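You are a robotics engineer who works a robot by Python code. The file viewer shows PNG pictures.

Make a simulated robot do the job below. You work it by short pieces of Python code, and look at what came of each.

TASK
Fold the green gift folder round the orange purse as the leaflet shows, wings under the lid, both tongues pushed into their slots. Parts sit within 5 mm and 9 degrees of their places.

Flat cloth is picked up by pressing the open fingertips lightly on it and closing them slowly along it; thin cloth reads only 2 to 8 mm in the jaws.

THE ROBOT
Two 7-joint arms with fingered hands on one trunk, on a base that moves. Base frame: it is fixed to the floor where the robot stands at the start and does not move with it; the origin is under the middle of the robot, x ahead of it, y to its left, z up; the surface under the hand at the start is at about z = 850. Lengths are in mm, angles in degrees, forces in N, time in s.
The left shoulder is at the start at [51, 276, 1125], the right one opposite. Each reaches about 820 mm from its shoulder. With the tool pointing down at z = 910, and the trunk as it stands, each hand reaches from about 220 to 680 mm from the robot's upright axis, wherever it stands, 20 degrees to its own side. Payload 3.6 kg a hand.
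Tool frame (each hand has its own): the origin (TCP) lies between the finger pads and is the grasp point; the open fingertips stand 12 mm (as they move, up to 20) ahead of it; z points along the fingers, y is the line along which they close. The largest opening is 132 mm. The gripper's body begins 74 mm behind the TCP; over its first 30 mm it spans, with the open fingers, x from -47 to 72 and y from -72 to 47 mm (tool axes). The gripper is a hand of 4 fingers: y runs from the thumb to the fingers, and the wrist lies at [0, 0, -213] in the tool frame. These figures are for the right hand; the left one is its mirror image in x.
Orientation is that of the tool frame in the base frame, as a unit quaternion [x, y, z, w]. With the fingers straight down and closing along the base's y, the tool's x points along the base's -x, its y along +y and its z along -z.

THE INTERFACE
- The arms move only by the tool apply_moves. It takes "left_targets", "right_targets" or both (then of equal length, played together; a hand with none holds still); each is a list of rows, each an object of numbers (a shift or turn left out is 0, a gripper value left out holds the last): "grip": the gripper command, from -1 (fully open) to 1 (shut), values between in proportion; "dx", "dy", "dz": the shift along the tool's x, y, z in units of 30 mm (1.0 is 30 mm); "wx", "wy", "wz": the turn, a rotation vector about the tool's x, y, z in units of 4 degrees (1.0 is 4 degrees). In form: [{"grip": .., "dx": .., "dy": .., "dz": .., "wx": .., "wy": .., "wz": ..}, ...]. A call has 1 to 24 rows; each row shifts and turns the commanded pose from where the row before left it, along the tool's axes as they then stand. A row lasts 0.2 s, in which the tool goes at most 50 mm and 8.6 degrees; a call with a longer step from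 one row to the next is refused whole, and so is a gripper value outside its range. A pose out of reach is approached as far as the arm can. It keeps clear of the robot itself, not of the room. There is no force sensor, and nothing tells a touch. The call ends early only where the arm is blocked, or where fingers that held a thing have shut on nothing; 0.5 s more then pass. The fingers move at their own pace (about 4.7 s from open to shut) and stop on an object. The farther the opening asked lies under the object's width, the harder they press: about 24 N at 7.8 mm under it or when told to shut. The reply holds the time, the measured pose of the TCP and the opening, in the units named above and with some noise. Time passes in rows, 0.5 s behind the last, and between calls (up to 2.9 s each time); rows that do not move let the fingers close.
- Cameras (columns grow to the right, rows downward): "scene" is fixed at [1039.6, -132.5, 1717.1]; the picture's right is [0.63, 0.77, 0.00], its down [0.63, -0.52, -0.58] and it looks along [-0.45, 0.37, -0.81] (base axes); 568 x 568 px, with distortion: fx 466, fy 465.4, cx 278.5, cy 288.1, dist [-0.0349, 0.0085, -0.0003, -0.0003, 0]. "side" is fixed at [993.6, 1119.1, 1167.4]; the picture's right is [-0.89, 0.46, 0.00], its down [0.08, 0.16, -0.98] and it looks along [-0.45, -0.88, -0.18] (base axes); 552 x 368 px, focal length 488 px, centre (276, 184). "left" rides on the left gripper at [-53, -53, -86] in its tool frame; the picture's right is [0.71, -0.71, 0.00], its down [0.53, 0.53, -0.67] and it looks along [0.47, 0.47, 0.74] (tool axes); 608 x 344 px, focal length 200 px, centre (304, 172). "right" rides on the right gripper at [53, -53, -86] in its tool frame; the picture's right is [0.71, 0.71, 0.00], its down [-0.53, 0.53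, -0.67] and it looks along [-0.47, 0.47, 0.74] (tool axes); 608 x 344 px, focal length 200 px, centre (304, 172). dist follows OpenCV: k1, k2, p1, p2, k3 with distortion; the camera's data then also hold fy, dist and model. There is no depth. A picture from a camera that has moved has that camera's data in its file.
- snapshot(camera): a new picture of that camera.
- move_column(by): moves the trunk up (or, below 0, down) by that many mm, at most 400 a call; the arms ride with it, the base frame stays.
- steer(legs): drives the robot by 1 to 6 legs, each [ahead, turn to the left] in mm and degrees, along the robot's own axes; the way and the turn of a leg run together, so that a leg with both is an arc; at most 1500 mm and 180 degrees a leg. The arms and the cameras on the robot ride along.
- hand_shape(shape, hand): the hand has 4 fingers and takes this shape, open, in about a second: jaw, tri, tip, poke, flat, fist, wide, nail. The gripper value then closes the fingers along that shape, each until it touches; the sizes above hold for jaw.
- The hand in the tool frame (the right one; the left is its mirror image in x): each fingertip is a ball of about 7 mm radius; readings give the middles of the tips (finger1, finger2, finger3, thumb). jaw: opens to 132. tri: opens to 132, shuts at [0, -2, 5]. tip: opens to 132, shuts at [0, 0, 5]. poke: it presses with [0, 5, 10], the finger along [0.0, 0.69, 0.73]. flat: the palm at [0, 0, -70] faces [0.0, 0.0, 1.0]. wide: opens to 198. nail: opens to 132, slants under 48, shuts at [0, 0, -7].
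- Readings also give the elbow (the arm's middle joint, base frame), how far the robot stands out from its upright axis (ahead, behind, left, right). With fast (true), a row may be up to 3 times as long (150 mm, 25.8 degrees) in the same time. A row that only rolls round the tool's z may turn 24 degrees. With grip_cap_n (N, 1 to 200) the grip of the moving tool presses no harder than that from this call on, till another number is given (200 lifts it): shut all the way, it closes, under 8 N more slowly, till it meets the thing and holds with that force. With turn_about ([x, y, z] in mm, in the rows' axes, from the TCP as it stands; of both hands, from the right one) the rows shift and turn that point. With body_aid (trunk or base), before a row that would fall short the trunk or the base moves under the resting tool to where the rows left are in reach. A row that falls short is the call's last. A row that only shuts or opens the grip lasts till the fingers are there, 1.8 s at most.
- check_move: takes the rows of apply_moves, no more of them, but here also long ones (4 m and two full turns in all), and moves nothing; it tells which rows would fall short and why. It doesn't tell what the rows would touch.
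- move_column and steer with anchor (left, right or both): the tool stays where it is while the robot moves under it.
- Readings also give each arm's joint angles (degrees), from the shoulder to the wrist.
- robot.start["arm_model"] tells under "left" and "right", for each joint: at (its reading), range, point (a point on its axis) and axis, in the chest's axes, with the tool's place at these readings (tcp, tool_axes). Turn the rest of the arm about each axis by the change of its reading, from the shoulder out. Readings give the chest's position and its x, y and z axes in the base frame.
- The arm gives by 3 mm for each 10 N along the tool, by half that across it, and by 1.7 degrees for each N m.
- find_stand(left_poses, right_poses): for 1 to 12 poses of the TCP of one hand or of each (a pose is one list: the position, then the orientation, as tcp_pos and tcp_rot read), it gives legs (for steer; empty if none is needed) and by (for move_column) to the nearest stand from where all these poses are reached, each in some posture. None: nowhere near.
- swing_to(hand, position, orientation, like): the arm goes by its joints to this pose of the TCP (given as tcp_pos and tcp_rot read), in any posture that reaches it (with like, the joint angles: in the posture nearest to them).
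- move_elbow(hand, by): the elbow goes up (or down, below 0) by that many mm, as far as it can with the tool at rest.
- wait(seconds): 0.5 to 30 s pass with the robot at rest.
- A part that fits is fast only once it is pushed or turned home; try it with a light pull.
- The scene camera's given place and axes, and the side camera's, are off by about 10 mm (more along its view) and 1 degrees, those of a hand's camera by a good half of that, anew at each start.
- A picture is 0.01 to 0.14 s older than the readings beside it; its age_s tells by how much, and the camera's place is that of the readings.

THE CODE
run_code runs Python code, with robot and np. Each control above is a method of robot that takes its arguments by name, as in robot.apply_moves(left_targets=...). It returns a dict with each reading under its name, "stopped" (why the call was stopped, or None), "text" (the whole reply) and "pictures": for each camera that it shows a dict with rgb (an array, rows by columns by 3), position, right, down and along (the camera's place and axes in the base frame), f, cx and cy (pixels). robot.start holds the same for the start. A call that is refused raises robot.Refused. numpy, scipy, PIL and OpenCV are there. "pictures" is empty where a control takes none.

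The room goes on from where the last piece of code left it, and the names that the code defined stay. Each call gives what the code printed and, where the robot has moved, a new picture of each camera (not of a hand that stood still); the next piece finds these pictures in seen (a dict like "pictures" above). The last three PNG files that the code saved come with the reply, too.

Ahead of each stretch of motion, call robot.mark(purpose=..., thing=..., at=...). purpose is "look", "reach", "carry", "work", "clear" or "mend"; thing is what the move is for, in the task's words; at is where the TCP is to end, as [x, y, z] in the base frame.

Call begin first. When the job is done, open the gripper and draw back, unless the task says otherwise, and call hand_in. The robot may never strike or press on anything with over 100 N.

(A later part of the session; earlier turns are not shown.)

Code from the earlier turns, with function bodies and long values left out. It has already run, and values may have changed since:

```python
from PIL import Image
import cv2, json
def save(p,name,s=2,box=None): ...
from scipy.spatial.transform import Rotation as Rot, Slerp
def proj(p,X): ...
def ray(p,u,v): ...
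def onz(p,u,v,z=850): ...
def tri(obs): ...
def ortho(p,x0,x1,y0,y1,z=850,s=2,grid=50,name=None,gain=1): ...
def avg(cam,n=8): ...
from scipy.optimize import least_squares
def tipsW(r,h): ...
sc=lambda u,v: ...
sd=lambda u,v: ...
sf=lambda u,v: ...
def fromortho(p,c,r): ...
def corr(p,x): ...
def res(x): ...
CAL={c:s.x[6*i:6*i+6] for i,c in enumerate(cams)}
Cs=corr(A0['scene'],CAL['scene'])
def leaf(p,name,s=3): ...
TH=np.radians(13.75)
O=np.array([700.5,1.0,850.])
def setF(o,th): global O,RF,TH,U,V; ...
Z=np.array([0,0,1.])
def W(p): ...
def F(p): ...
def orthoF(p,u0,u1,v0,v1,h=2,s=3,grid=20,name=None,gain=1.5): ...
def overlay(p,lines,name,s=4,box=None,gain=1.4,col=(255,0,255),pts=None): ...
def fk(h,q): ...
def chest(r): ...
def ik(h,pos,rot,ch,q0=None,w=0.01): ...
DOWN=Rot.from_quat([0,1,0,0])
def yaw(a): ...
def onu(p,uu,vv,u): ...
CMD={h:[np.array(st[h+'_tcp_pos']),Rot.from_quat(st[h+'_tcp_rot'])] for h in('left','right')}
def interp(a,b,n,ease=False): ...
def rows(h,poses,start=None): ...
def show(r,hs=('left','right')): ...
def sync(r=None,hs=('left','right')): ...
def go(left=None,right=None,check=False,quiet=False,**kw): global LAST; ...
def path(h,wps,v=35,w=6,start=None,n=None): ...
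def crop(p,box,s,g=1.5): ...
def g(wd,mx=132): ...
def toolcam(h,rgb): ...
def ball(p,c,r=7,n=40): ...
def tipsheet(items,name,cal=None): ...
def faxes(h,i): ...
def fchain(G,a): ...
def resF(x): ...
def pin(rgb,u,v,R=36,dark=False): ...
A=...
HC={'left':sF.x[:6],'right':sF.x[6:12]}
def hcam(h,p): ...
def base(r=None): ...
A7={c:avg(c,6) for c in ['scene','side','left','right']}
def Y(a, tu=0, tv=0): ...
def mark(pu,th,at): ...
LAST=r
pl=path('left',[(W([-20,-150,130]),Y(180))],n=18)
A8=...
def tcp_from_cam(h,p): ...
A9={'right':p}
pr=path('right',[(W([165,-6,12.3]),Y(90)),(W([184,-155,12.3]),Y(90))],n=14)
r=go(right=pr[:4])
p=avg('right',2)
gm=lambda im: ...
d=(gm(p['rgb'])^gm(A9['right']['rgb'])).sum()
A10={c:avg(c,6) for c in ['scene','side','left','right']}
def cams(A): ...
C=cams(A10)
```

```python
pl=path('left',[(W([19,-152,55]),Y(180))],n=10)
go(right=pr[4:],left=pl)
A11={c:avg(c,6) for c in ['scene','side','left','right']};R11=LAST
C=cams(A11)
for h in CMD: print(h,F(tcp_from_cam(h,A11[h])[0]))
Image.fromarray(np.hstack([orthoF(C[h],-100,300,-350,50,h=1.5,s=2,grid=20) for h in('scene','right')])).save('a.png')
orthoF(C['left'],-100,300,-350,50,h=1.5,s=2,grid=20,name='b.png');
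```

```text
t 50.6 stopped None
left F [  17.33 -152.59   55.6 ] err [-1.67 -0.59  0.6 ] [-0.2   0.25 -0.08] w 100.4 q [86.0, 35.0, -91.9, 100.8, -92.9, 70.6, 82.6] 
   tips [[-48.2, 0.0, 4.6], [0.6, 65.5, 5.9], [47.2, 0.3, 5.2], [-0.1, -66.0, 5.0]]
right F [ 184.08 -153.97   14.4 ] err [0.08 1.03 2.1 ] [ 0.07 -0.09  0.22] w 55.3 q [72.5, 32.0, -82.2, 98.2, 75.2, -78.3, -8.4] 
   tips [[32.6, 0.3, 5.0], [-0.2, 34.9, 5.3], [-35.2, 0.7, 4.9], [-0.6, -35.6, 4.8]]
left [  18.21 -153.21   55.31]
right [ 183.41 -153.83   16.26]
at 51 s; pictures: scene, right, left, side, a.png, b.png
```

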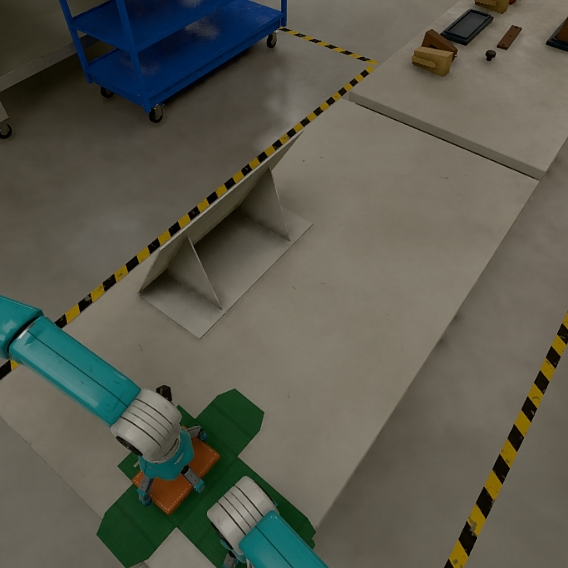

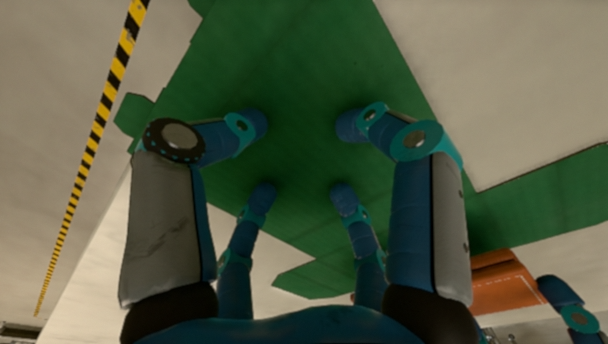

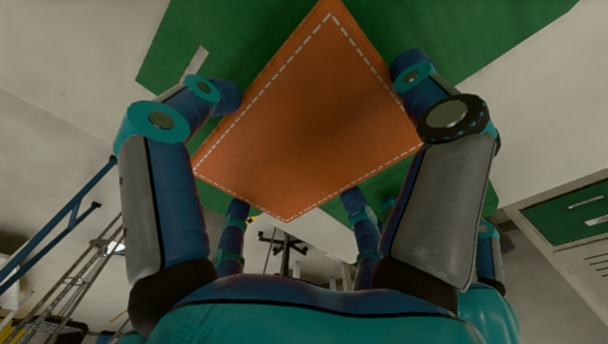

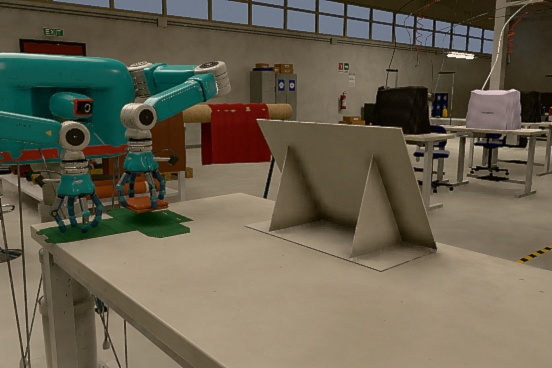

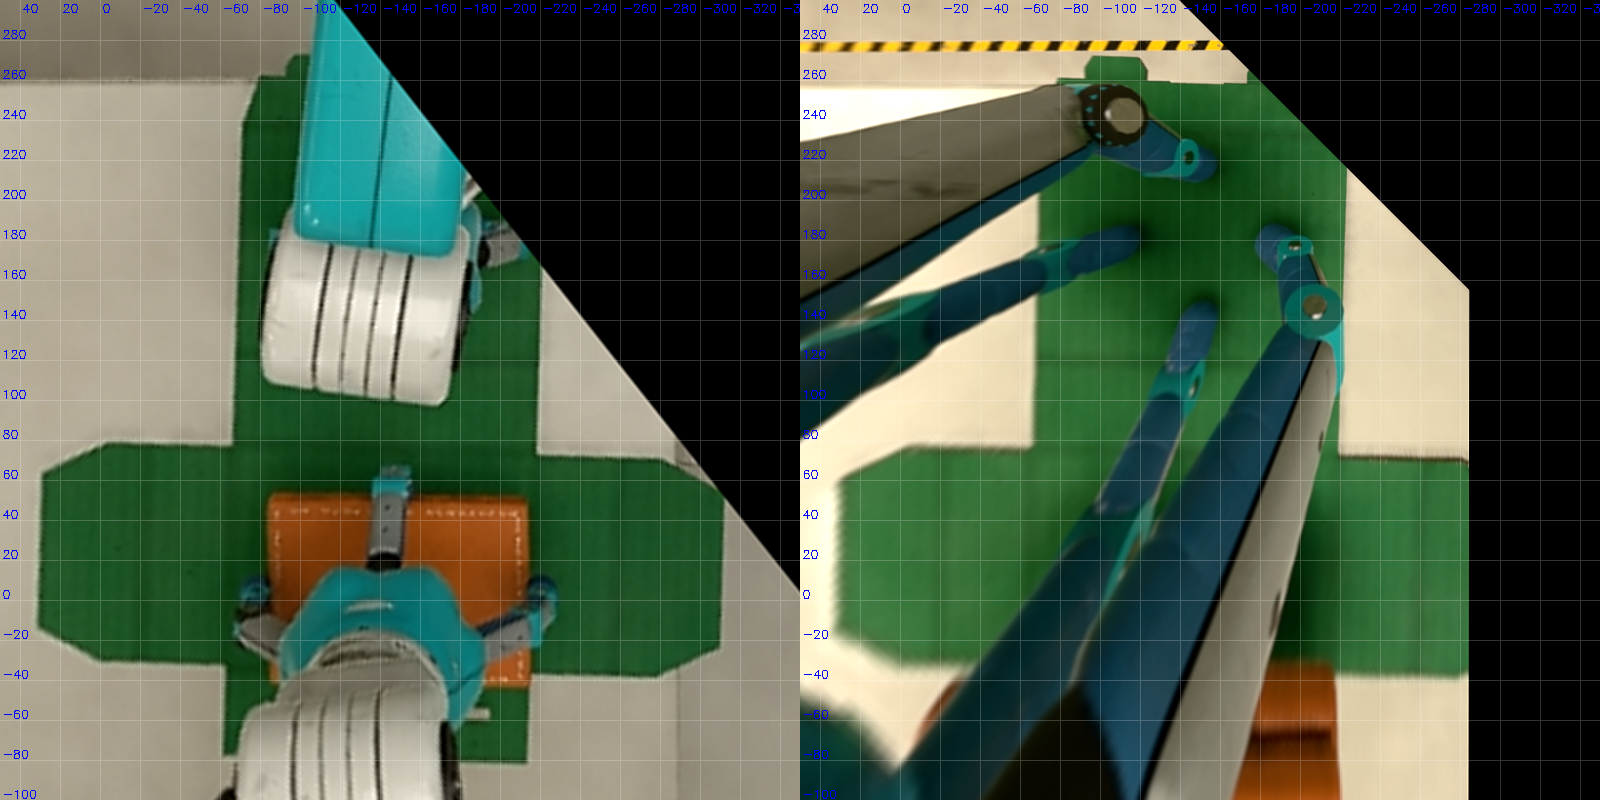

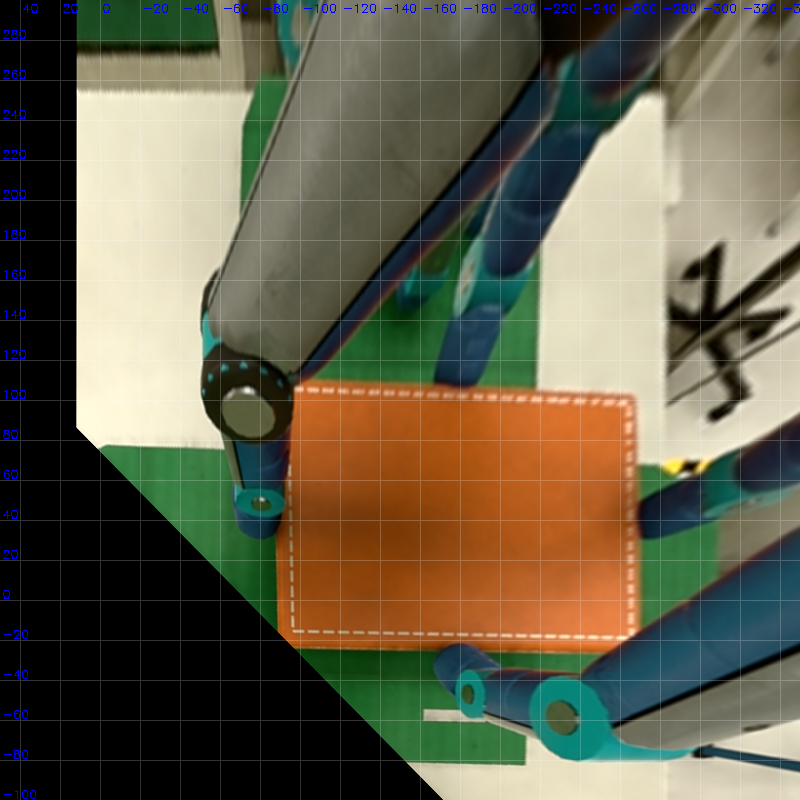

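```python
O_T,TH_T=O.copy(),TH
DIM=dict(a=55.5,b=75.,hs=43.,lw=52.3,ww=54.5,hf=43.7,hb=45.5,ll=114.7,lf=24.3,lt=11.6,bw=75.8,sl=19.5)
def panels(ang={},D=None):
    D=D or DIM;a=lambda k:np.radians(ang.get(k,0));out={}
    def pl(o,e,w,t,pts): 
        d=np.array(e)*np.cos(t)+Z*np.sin(t);return np.array([o+s*d+x*np.array(w) for s,x in pts]),d
    eu=np.array([1.,0,0]);ev=np.array([0,1.,0]);bw=D['bw'];ww=D['ww']
    rect=lambda L,w:[(0,-w),(L,-w),(L,w),(0,w),(0,-w)]
    out['base']=pl(-eu*D['a'],eu,ev,0,rect(2*D['a'],D['b']))[0]
    for k,s in(('n',-1),('f',1)):
        o=ev*s*D['b'];out[k+'1'],d=pl(o,ev*s,eu,a(k+'1'),rect(D['hs'],ww))
        out[k+'2'],d=pl(o+d*D['hs'],ev*s,eu,a(k+'1')+a(k+'2'),[(0,-ww),(20.7,-ww),(D['lw'],-38.2),(D['lw'],38.2),(20.7,ww),(0,ww)])
    o=-eu*D['a'];out['fr'],d=pl(o,-eu,ev,a('fr'),rect(D['hf'],bw))
    for k,s in(('sn',-1),('sf',1)): out[k]=pl(o,-eu,ev*s,a('fr'),[(D['sl']+x,y) for x,y in[(-3,24),(3,24),(3,56.5),(-3,56.5),(-3,24)]])[0]
    o=eu*D['a'];t=a('b');out['b'],d=pl(o,eu,ev,t,rect(D['hb'],bw))
    o=o+d*D['hb'];t+=a('l');out['l'],d=pl(o,eu,ev,t,rect(D['ll'],bw))
    o=o+d*D['ll'];t+=a('p');out['p'],d=pl(o,eu,ev,t,[(0,-bw),(D['lf'],-67.8),(D['lf'],67.8),(0,bw)])
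    o=o+d*D['lf']
    for k,s in(('tn',-1),('tf',1)): out[k]=pl(o,eu,ev*s,t+a(k),[(0,25.3),(6.5,25.3),(D['lt'],29.3),(D['lt'],51.2),(6.5,55.2),(0,55.2)])[0]
    return out
def place(X,x): return Rot.from_euler('z',x[3],degrees=True).apply(X)+x[:3]
def samp(p,uv):
    uv=(np.asarray(uv,np.float32)-.5);return cv2.remap(np.asarray(p['rgb'],np.float32),uv[...,0],uv[...,1],cv2.INTER_LINEAR)
def edgeobs(p,PN,rng=5,step=5):
    obs=[];H,Wd=p['rgb'].shape[:2];ts=np.arange(-rng-3,rng+3.01,.25)
    for k,L in PN.items():
        for i in range(len(L)-1):
            n=int(np.linalg.norm(L[i+1]-L[i])/step)
            for f in (np.arange(n)+.5)/max(n,1):
                X=L[i]*(1-f)+L[i+1]*f;uv=proj(p,X);d=proj(p,X+(L[i+1]-L[i])*.01)-uv
                if not(8<uv[0]<Wd-8 and 8<uv[1]<H-8): continue
                nn=np.array([-d[1],d[0]])/np.linalg.norm(d);c=samp(p,(uv+ts[:,None]*nn)[None])[0]
                isg=lambda c:c[1]>1.3*c[0] and c[1]>1.3*c[2]
                ist=lambda c:c[0]>70 and .88<c[1]/c[0]<1.0 and .68<c[2]/c[0]<.92
                if isg(c[-1]) and ist(c[0]): c=c[::-1];nn=-nn
                if not(isg(c[0]) and ist(c[-1])): continue
                y=c@[.3,.6,.1];m=(y[:4].mean()+y[-4:].mean())/2;j=np.nonzero((y[:-1]<m)&(y[1:]>=m))[0]
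                if len(j)!=1: continue
                j=j[0];t=ts[j]+.25*(m-y[j])/(y[j+1]-y[j])
                if abs(t)<rng: obs.append((k,i,f,uv+t*nn,nn))
    return obs
STATE=dict(u=20,v=-139,z=2,yaw=-1.7)
def model(S):
    D={k:S.get('D'+k,v) for k,v in DIM.items()}
    return {k:W(place(L,np.array([S['u'],S['v'],S['z'],S['yaw']]))) for k,L in panels(S,D).items()}
def fit(ps,keys,S=None,only=None,rngs=(5,2.5)):
    S=dict(S or STATE)
    for rng in rngs:
        M=model(S);M={k:v for k,v in M.items() if (k in only if only else k not in('base','sn','sf'))};ob=[edgeobs(p,M,rng) for p in ps]
        def f(x):
            M=model({**S,**dict(zip(keys,x))});r=[]
            for p,o in zip(ps,ob):
                if o: r+=list(((proj(p,np.array([M[k][i]*(1-t)+M[k][i+1]*t for k,i,t,_,_ in o]))-np.array([q[3] for q in o]))*np.array([q[4] for q in o])).sum(1))
            return np.array(r)
        s=least_squares(f,[S.get(k,0)+1e-3 for k in keys],loss='cauchy',f_scale=.6);S.update(zip(keys,map(float,s.x)))
    print({k:round(S[k],2) for k in keys},[len(o) for o in ob],'med',np.median(np.abs(s.fun)).round(2));return S
for c in('scene','right','left'): fit([C[c]],['u','v','yaw']+(['z'] if c!='scene' else []))
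C9=cams(A9);fit([C9['right']],['u','v','yaw','z'],dict(u=0,v=0,z=1,yaw=0))
fit([cams(A8)['right']],['u','v','yaw','z'],dict(u=0,v=0,z=1,yaw=0));fit([cams(A7)['right']],['u','v','yaw','z'],dict(u=0,v=0,z=1,yaw=0));fit([Cs],['u','v','yaw','z'],dict(u=0,v=0,z=1,yaw=0))
Image.fromarray(crop(A11['left'],(180,0,440,240),5)).save('a.png')
Image.fromarray(crop(A11['side'],(105,165,195,225),12)).save('b.png')
```

```text
{'u': 20.39, 'v': -140.35, 'yaw': -1.71} [172] med 0.17
{'u': 19.39, 'v': -140.12, 'yaw': -1.56, 'z': 1.55} [104] med 0.3
{'u': 18.86, 'v': -139.75, 'yaw': -1.84, 'z': 1.31} [52] med 0.13
{'u': 0.27, 'v': -1.18, 'yaw': -0.26, 'z': 0.13} [142] med 0.29
{'u': -0.74, 'v': -1.73, 'yaw': -0.24, 'z': 0.09} [143] med 0.27
{'u': 2.01, 'v': -1.58, 'yaw': -0.14, 'z': -1.56} [194] med 0.1
{'u': 1.15, 'v': -1.04, 'yaw': -0.14, 'z': 4.22} [252] med 0.12
at 51 s; pictures: a.png, b.png
```

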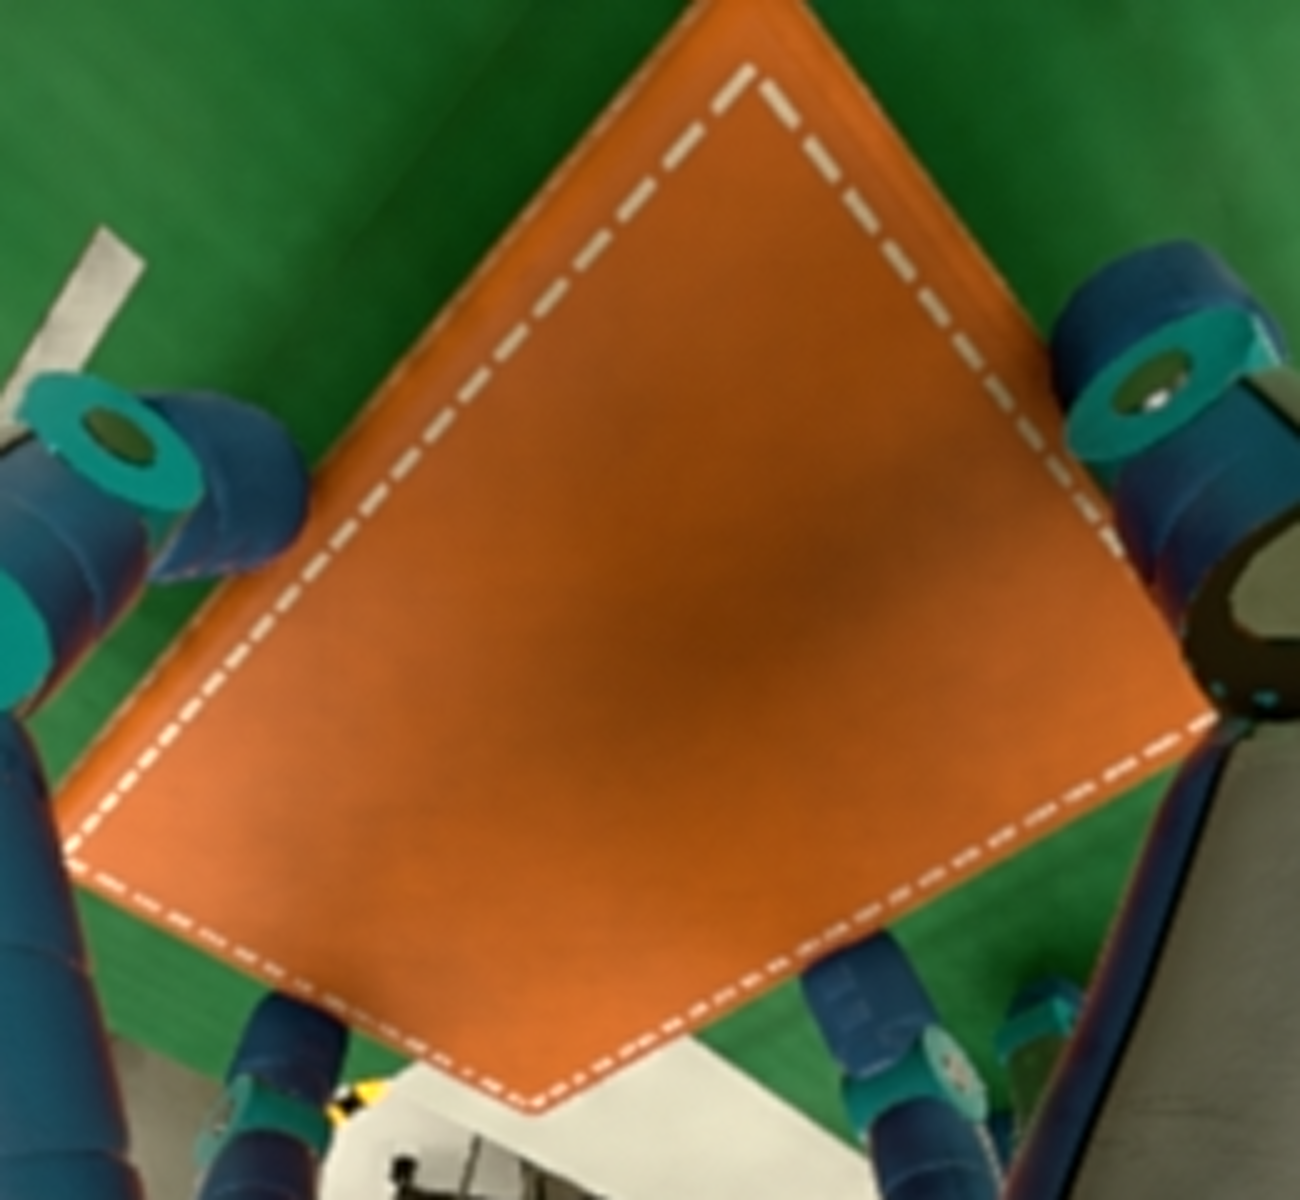

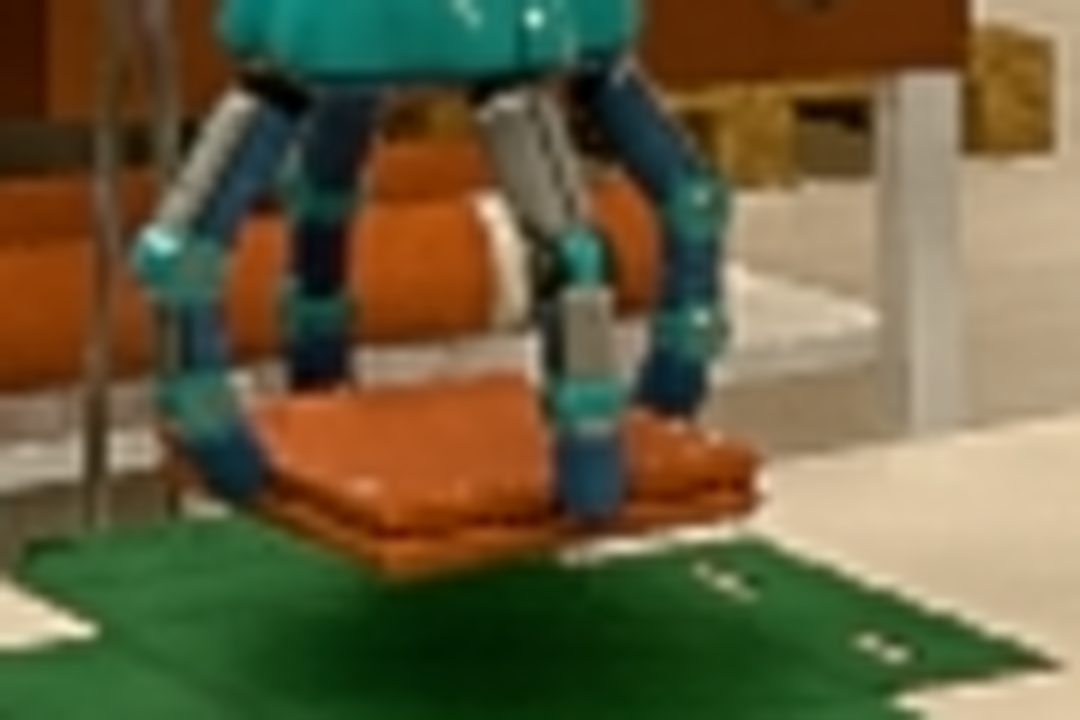

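```python
setF(W([19.3,-140.0,0]),TH+np.radians(-1.7));STATE=dict(u=0,v=0,z=1.3,yaw=0)
tc=corr(toolcam('left',None),HC['left'])
uv=np.array([(756,68),(1222,714),(533,1103),(65,858)])/5+[180,0]
Q=np.array([[-1,-1,0],[1,-1,0],[1,1,0],[-1,1,0]])*[39.7,57,0]
s=least_squares(lambda x:(proj(tc,Rot.from_rotvec(np.radians(x[3:])).apply(Q)+x[:3])-uv).ravel(),np.zeros(6));print(s.x,s.fun)
off=RF.inv().apply(Y(180).apply(s.x[:3]));print(off)
CMD['left'][0]=CMD['left'][0]+RF.apply([-.7,-1.3,.3])
mark('carry','orange purse',W([0,0,14.5]))
go(left=path('left',[(W([-off[0],-off[1],21]),Y(180))],n=4))
A12={c:avg(c,4) for c in ['scene','side','left','right']};R12=LAST
C=cams(A12);fit([C['left']],['u','v','yaw','z']);print(F(tcp_from_cam('left',A12['left'])[0]))
def boxl(c,h):
    q=np.array([[-1,-1],[1,-1],[1,1],[-1,1],[-1,-1]])*h[:2];return [W(np.c_[q,np.full(5,s*h[2])]+c) for s in(-1,1)]
```

```text
[-0.11  1.44  5.76  2.84 -1.35  0.46] [ 0.07 -0.53 -0.47  0.49 -0.26 -0.21  0.62  0.54]
[-0.11 -1.44 -5.76]
t 51.9 stopped None
left F [ 1.22  1.99 23.2 ] err [1.11 0.55 2.2 ] [0.   0.   0.24] w 100.6 q [82.9, 32.1, -93.5, 94.7, -94.9, 68.4, 77.9] 
   tips [[-48.2, 0.0, 4.6], [-0.7, 67.2, 6.6], [47.2, 0.3, 5.2], [-0.1, -66.0, 5.0]]
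{'u': 0.01, 'v': 0.7, 'yaw': -0.27, 'z': 2.14} [79] med 0.17
[ 0.7   1.49 23.31]
at 52 s; pictures: scene, left, side
```

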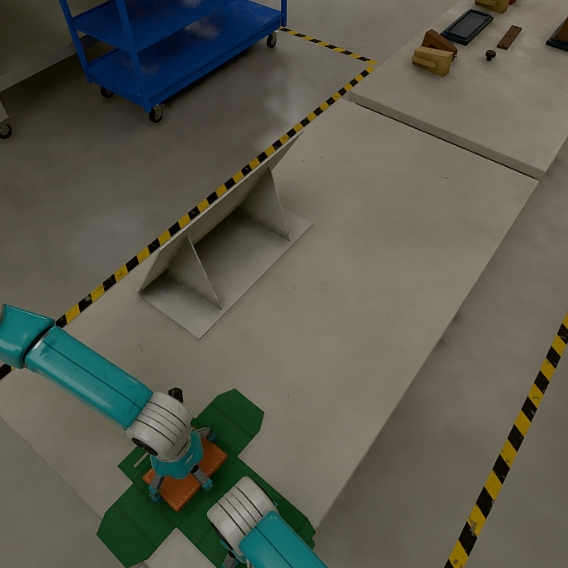

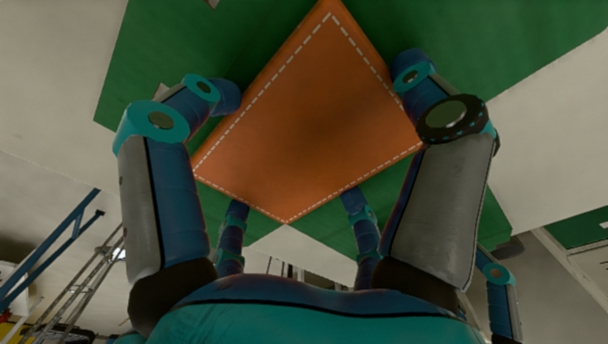

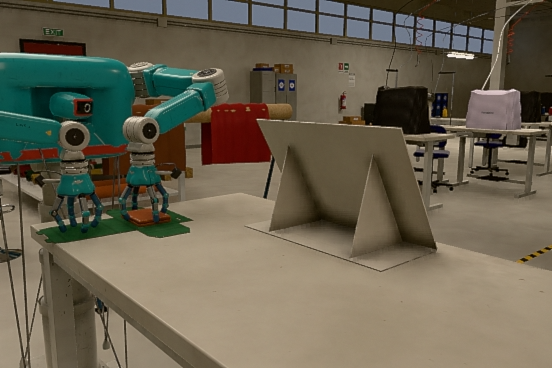

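```python
mark('clear','orange purse',W([0,0,50]))
go(left=[(W([0,1.5,20.5]),Y(180),g(140,198)),(W([0,1.5,20.5]),Y(180),g(140,198))]+[(W([0,1.5,20.5]),Y(180))]*3)
```

```text
t 54.0 stopped None
left F [ 1.    2.86 19.4 ] err [ 1.    1.36 -1.1 ] [0.01 0.11 0.12] w 139.4 q [82.7, 32.1, -93.6, 94.6, -95.3, 68.1, 78.0] 
   tips [[-76.7, 0.0, 2.3], [-0.6, 75.8, 3.5], [76.3, 0.7, 2.7], [0.5, -77.1, 3.2]]
at 54 s; pictures: scene, left, side
```

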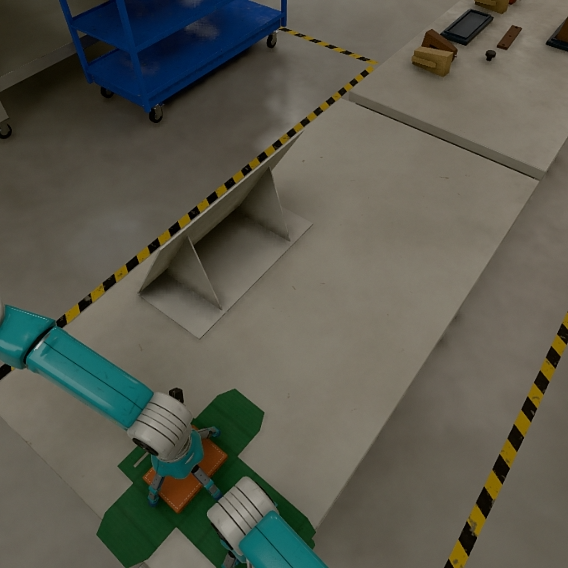

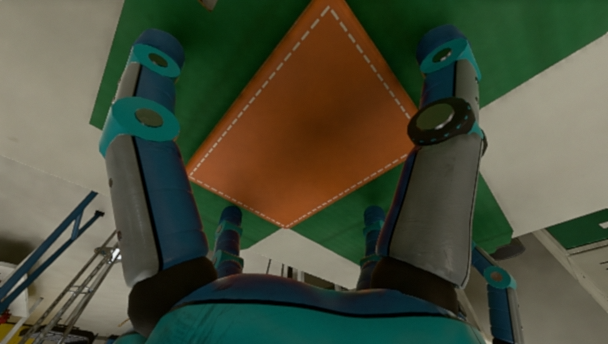

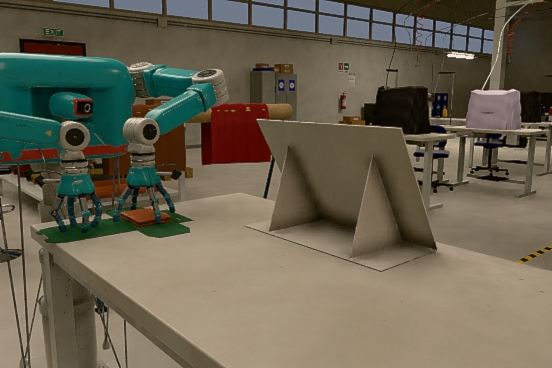

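```python
def at(tip,R,loc,gr=None): return (W(tip)-R.apply(loc),R,gr)
def look(n=4,cs=('scene','side','left','right')):
    global A,C
    A={c:avg(c,n) for c in cs};C=cams(A);HIST.append((A,LAST));return C
HIST=[]
look();
mark('reach','near wing',at([-15,-163,-9],Y(180,tv=-17),[0,37,5.3])[0])
go(left=path('left',[(W([-3,-3,36]),Y(180)),(W([-15,-50,52]),Y(180,tv=-4))],n=4),quiet=True)
LAST=robot.hand_shape(shape='nail',hand='left')
R=Y(180,tv=-17);loc=[0,37,5.3]
pl=[(p,q,g(60)) for p,q in path('left',[at([-15,-186,14],R,loc)],n=10)]
r=go(left=pl+[at([-15,-186,-9],R,loc)],check=True)
if 'every row' in r['text']:
    go(left=pl);look()
    Image.fromarray(np.hstack([overlay(C['scene'],boxl([0,0,9.3],[42.7,60,7.7])+list(model(STATE).values()),None,5,(90,385,290,568))])).save('a.png')
    fit([C['left']],['u','v','yaw','z']);fit([C['right']],['u','v','yaw','z'])
```

```text
every row is in reach
left fingertips at the last pose, as now bent (base frame): [[677.0, -304.0, 865.0], [784.0, -349.0, 830.0], [864.0, -264.0, 865.0], [755.0, -212.0, 872.0]]
t 58.6 stopped None
left F [ -14.86 -152.35   30.7 ] err [ 0.14 -0.19  0.81] [0.16 0.36 0.2 ] w 59.5 q [81.8, 31.2, -102.1, 137.0, -130.5, 83.0, 127.4] 
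   tips [[-93.2, 0.4, -7.1], [0.7, 37.5, -1.2], [95.0, 0.2, -8.6], [0.6, -37.3, -1.7]]
{'u': -0.74, 'v': -0.96, 'yaw': -0.19, 'z': 1.51} [53] med 0.12
{'u': -0.05, 'v': -1.45, 'yaw': 0.04, 'z': 1.47} [123] med 0.28
at 59 s; pictures: scene, left, side, a.png
```

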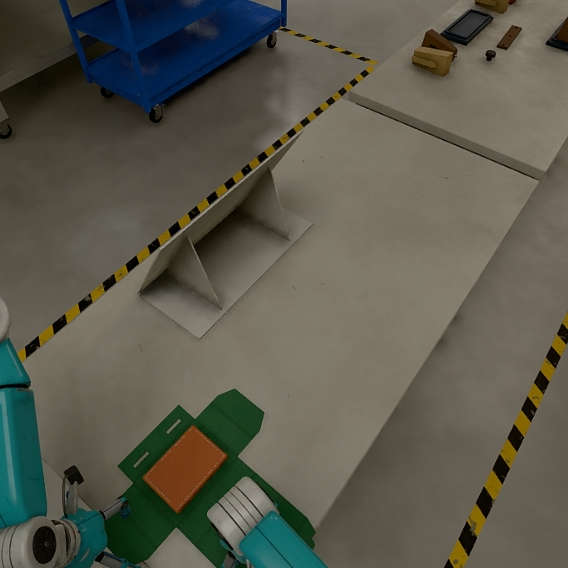

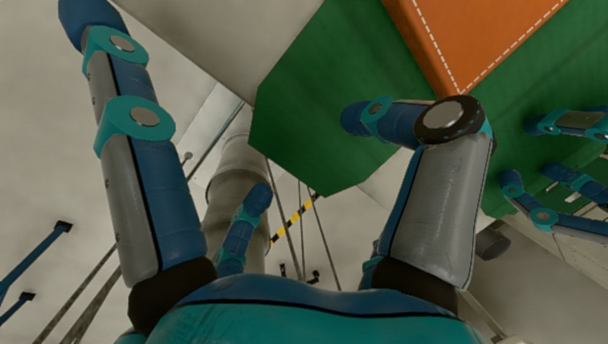

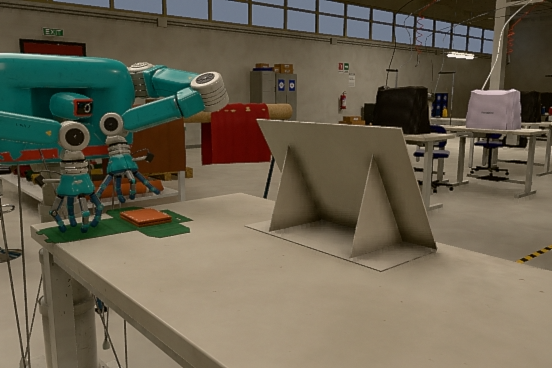

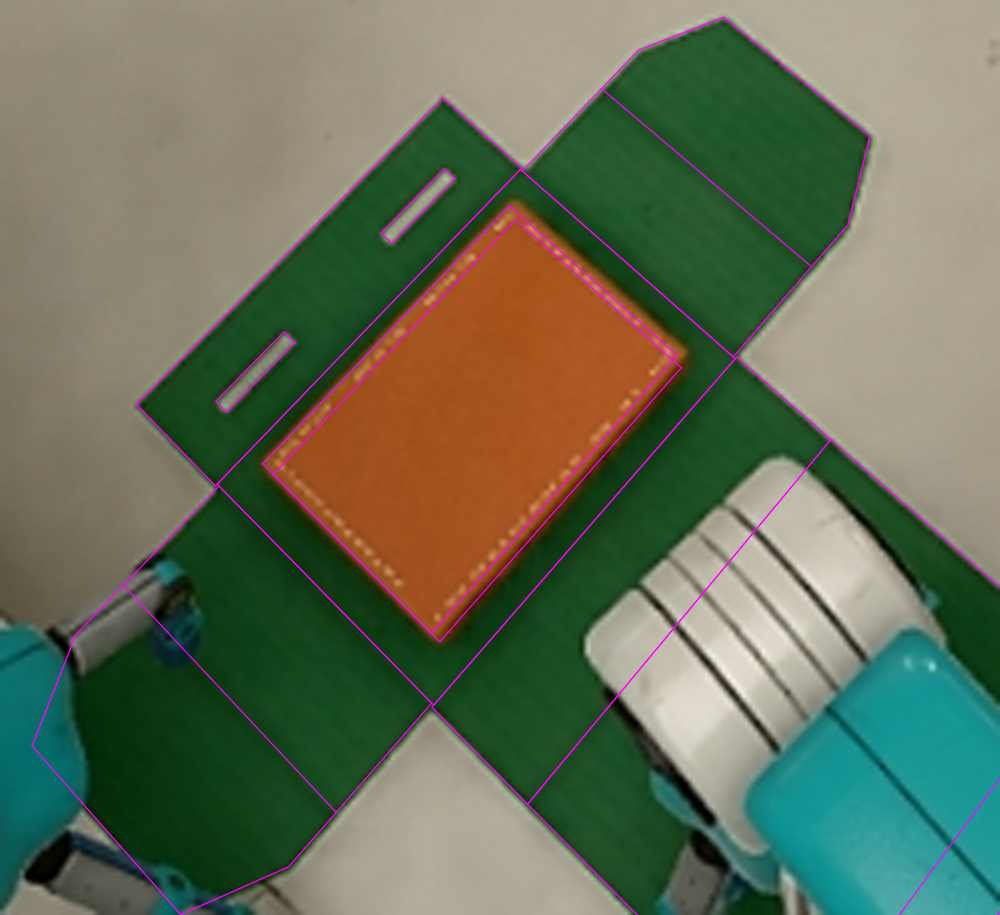

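```python
def wpt(side,t1,t2,s,off,u=-15):
    # point s along the flap (s<0: on the wall), off outside of the inner face
    a,b=np.radians(t1),np.radians(t1+t2)
    if s<0: b=a
    v=75+43*np.cos(a)+s*np.cos(b)+off*np.sin(b);z=1.3+43*np.sin(a)+s*np.sin(b)-off*np.cos(b)
    return np.array([u,side*v+STATE['v'],z])
STATE['v']=-.7
R=Y(180,tv=-20);loc=[0,37.4,-1.4]
pl=[at([-15,-186,2],R,loc),at([-15,-183,-7.5],R,loc),at([-15,-175,-8.5],R,loc),at([-15,-166,-8],R,loc)]
pl+=[at(wpt(-1,t,0,s,8.5),Y(180,tv=-20+t*.25),loc) for t,s in[(4,43),(10,39),(17,37),(24,36),(31,36),(38,36),(45,36),(50,36)]]
mark('work','near wing',pl[-1][0])
r=go(left=pl,check=True)
def views(S=None,name='a.png',extra=[],g_=1.6,sb=(80,380,330,568),db=(20,150,220,260)):
    L=list(model(S).values()) if S else [];L+=extra
    o=[overlay(C[h],L,None,2,gain=g_) for h in('left','right')]
    Image.fromarray(np.vstack(o)).save(name)
    a=overlay(C['scene'],L,None,1000/(sb[2]-sb[0]),sb,gain=g_);b=overlay(C['side'],L,None,1000/(db[2]-db[0]),db,gain=g_)
    Image.fromarray(np.vstack([a,b])).save('b.png')
if 'every row' in r['text']:
    go(left=pl);look();views({**STATE,'n1':50})
```

```text
every row is in reach
left fingertips at the last pose, as now bent (base frame): [[668.0, -247.0, 917.0], [766.0, -262.0, 906.0], [852.0, -208.0, 917.0], [751.0, -191.0, 915.0]]
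t 61.3 stopped None
left F [-14.43 -96.72  59.4 ] err [ 0.57 -0.99 -0.45] [ 0.23 -0.01  0.03] w 60.5 q [87.9, 38.8, -96.6, 125.8, -109.4, 70.9, 106.8] 
   tips [[-93.2, 0.4, -7.1], [0.1, 36.5, 0.5], [95.0, 0.2, -8.6], [0.6, -37.3, -1.7]]
at 61 s; pictures: scene, left, side, a.png, b.png
```

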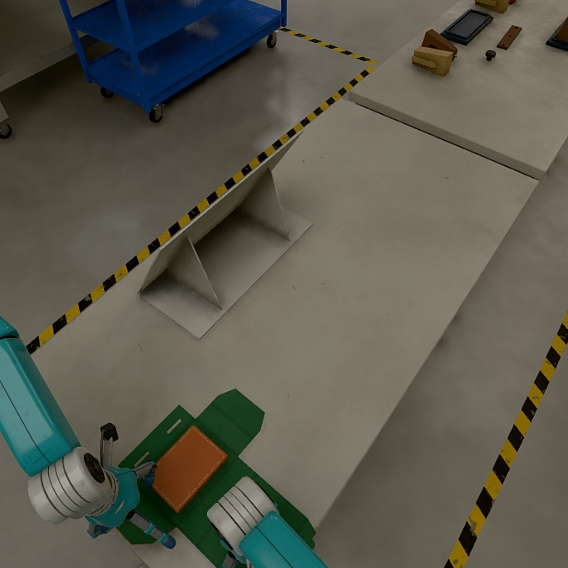

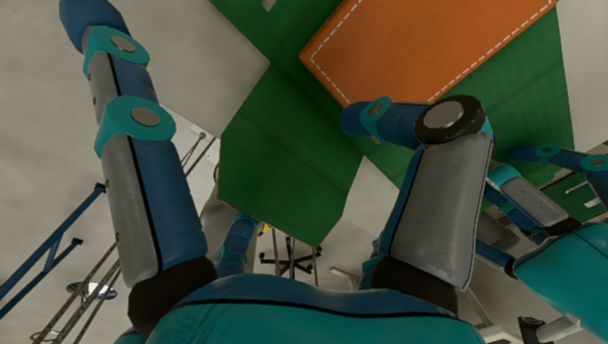

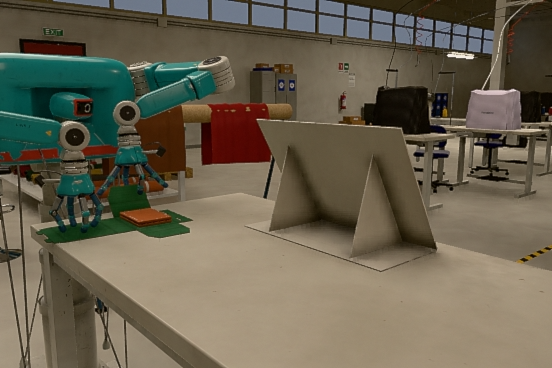

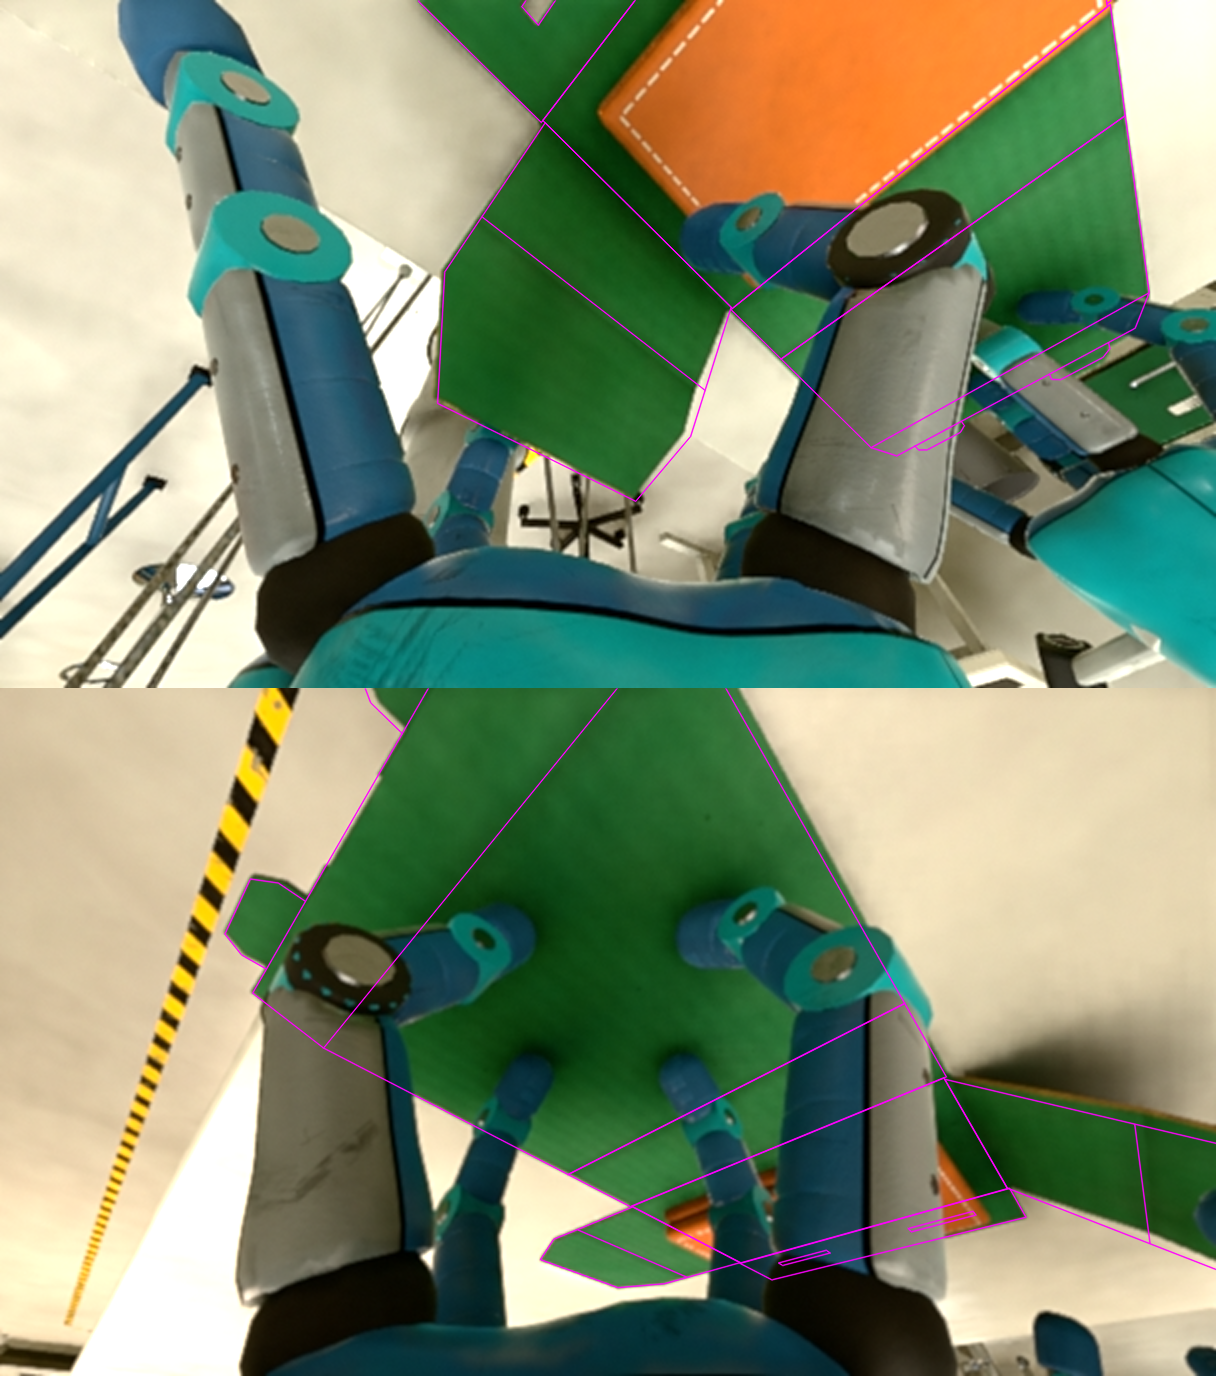

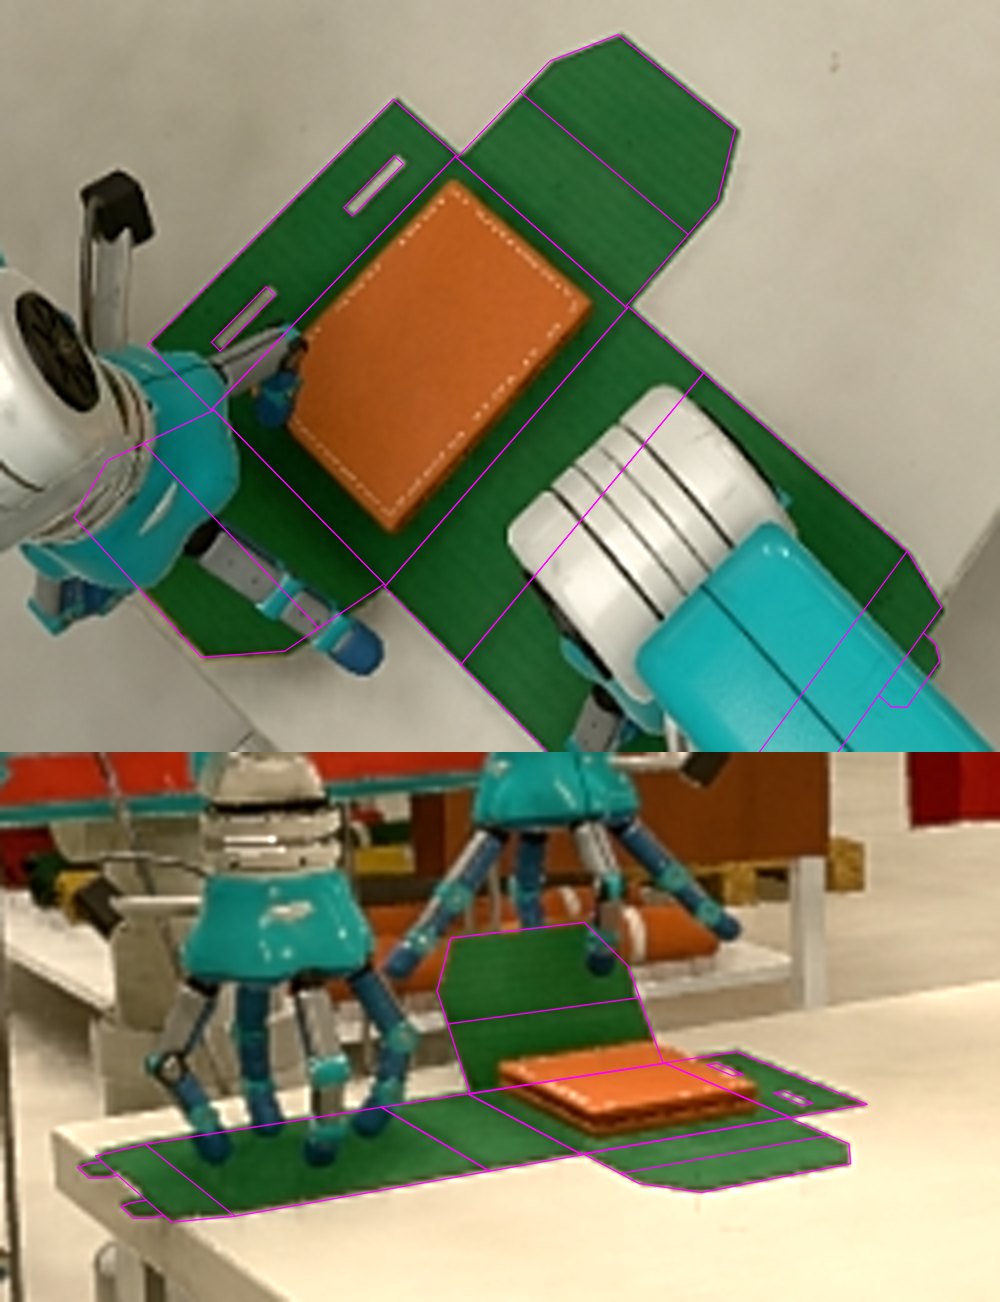

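```python
S={**STATE,'n1':50,'n2':0}
fit([C['left']],['u','v','z','yaw','n1','n2'],S);fit([C['right']],['u','v','z','yaw','n1','n2'],S);fit([C['scene']],['u','v','yaw','n1','n2'],S)
Image.fromarray(np.hstack([crop(A['right'],(458,140,608,280),5),crop(A['left'],(210,120,360,260),5)])).save('a.png')
```

```text
{'u': -0.22, 'v': -1.18, 'z': 2.36, 'yaw': -0.11, 'n1': 42.65, 'n2': 10.52} [92] med 0.2
{'u': 0.02, 'v': -1.21, 'z': 1.92, 'yaw': -0.35, 'n1': 43.52, 'n2': 9.99} [119] med 0.17
{'u': 0.93, 'v': 0.52, 'yaw': -0.33, 'n1': 41.8, 'n2': 13.32} [166] med 0.16
at 61 s; pictures: a.png
```

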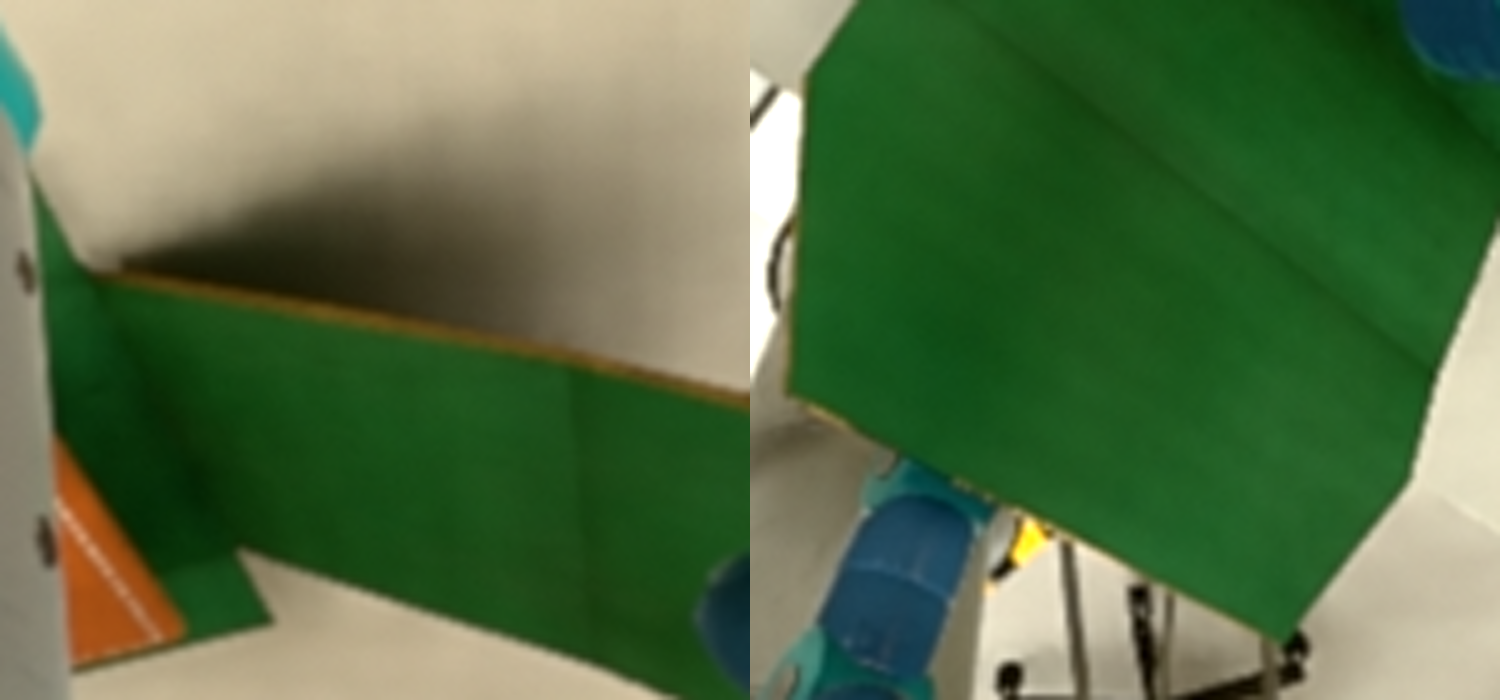

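```python
STATE.update(v=-1.,z=1.8,yaw=-.2)
def tipz(w): return float(np.interp(w,[48,72],[-7,5.2]))
def pinch_rows(side,w0,tv0,t1,t2a,t2b,s=37):
    n=int(np.ceil((w0-2)/5));out=[]
    for k in range(1,n+1):
        f=k/n;w=w0+(2-w0)*f
        out.append(at(wpt(side,t1,t2a+(t2b-t2a)*f,s,8.7),Y(180,tv=tv0*(1-f)),[0,-side*(7+w/2),tipz(w)],g(w) if k<n else 1))
    return out
# outer ball stays about where it is while the pinch closes
b0=wpt(-1,43,10.5,37,8.7);b1=wpt(-1,35,55,37,8.7);print(b0,b1)
pl=[]
for k in range(1,13):
    f=k/12;w=60-58*f
    pl.append(at(b0+(b1-b0)*f,Y(180,tv=-7.5*(1-f)),[0,7+w/2,tipz(w)],g(w) if w>13 else 1))
pl+=[pl[-1]]
mark('work','near wing',pl[-1][0])
go(left=pl,grip_cap_n=10);look()
S={**STATE,'n1':35,'n2':55};views(S)
```

```text
[ -15.   -136.45   55.19] [ -15.   -119.92   62.96]
t 64.5 stopped None
left F [ -14.69 -111.8    55.4 ] err [ 0.31  0.13 -0.56] [ 0.11 -0.01  0.01] w 7.6 q [86.5, 39.2, -95.2, 123.5, -101.0, 69.8, 100.8] 
   tips [[-85.4, 0.2, -1.2], [0.4, 4.9, -10.6], [84.2, 0.7, -1.5], [0.2, -9.5, -9.4]]
at 65 s; pictures: scene, left, side, a.png, b.png
```

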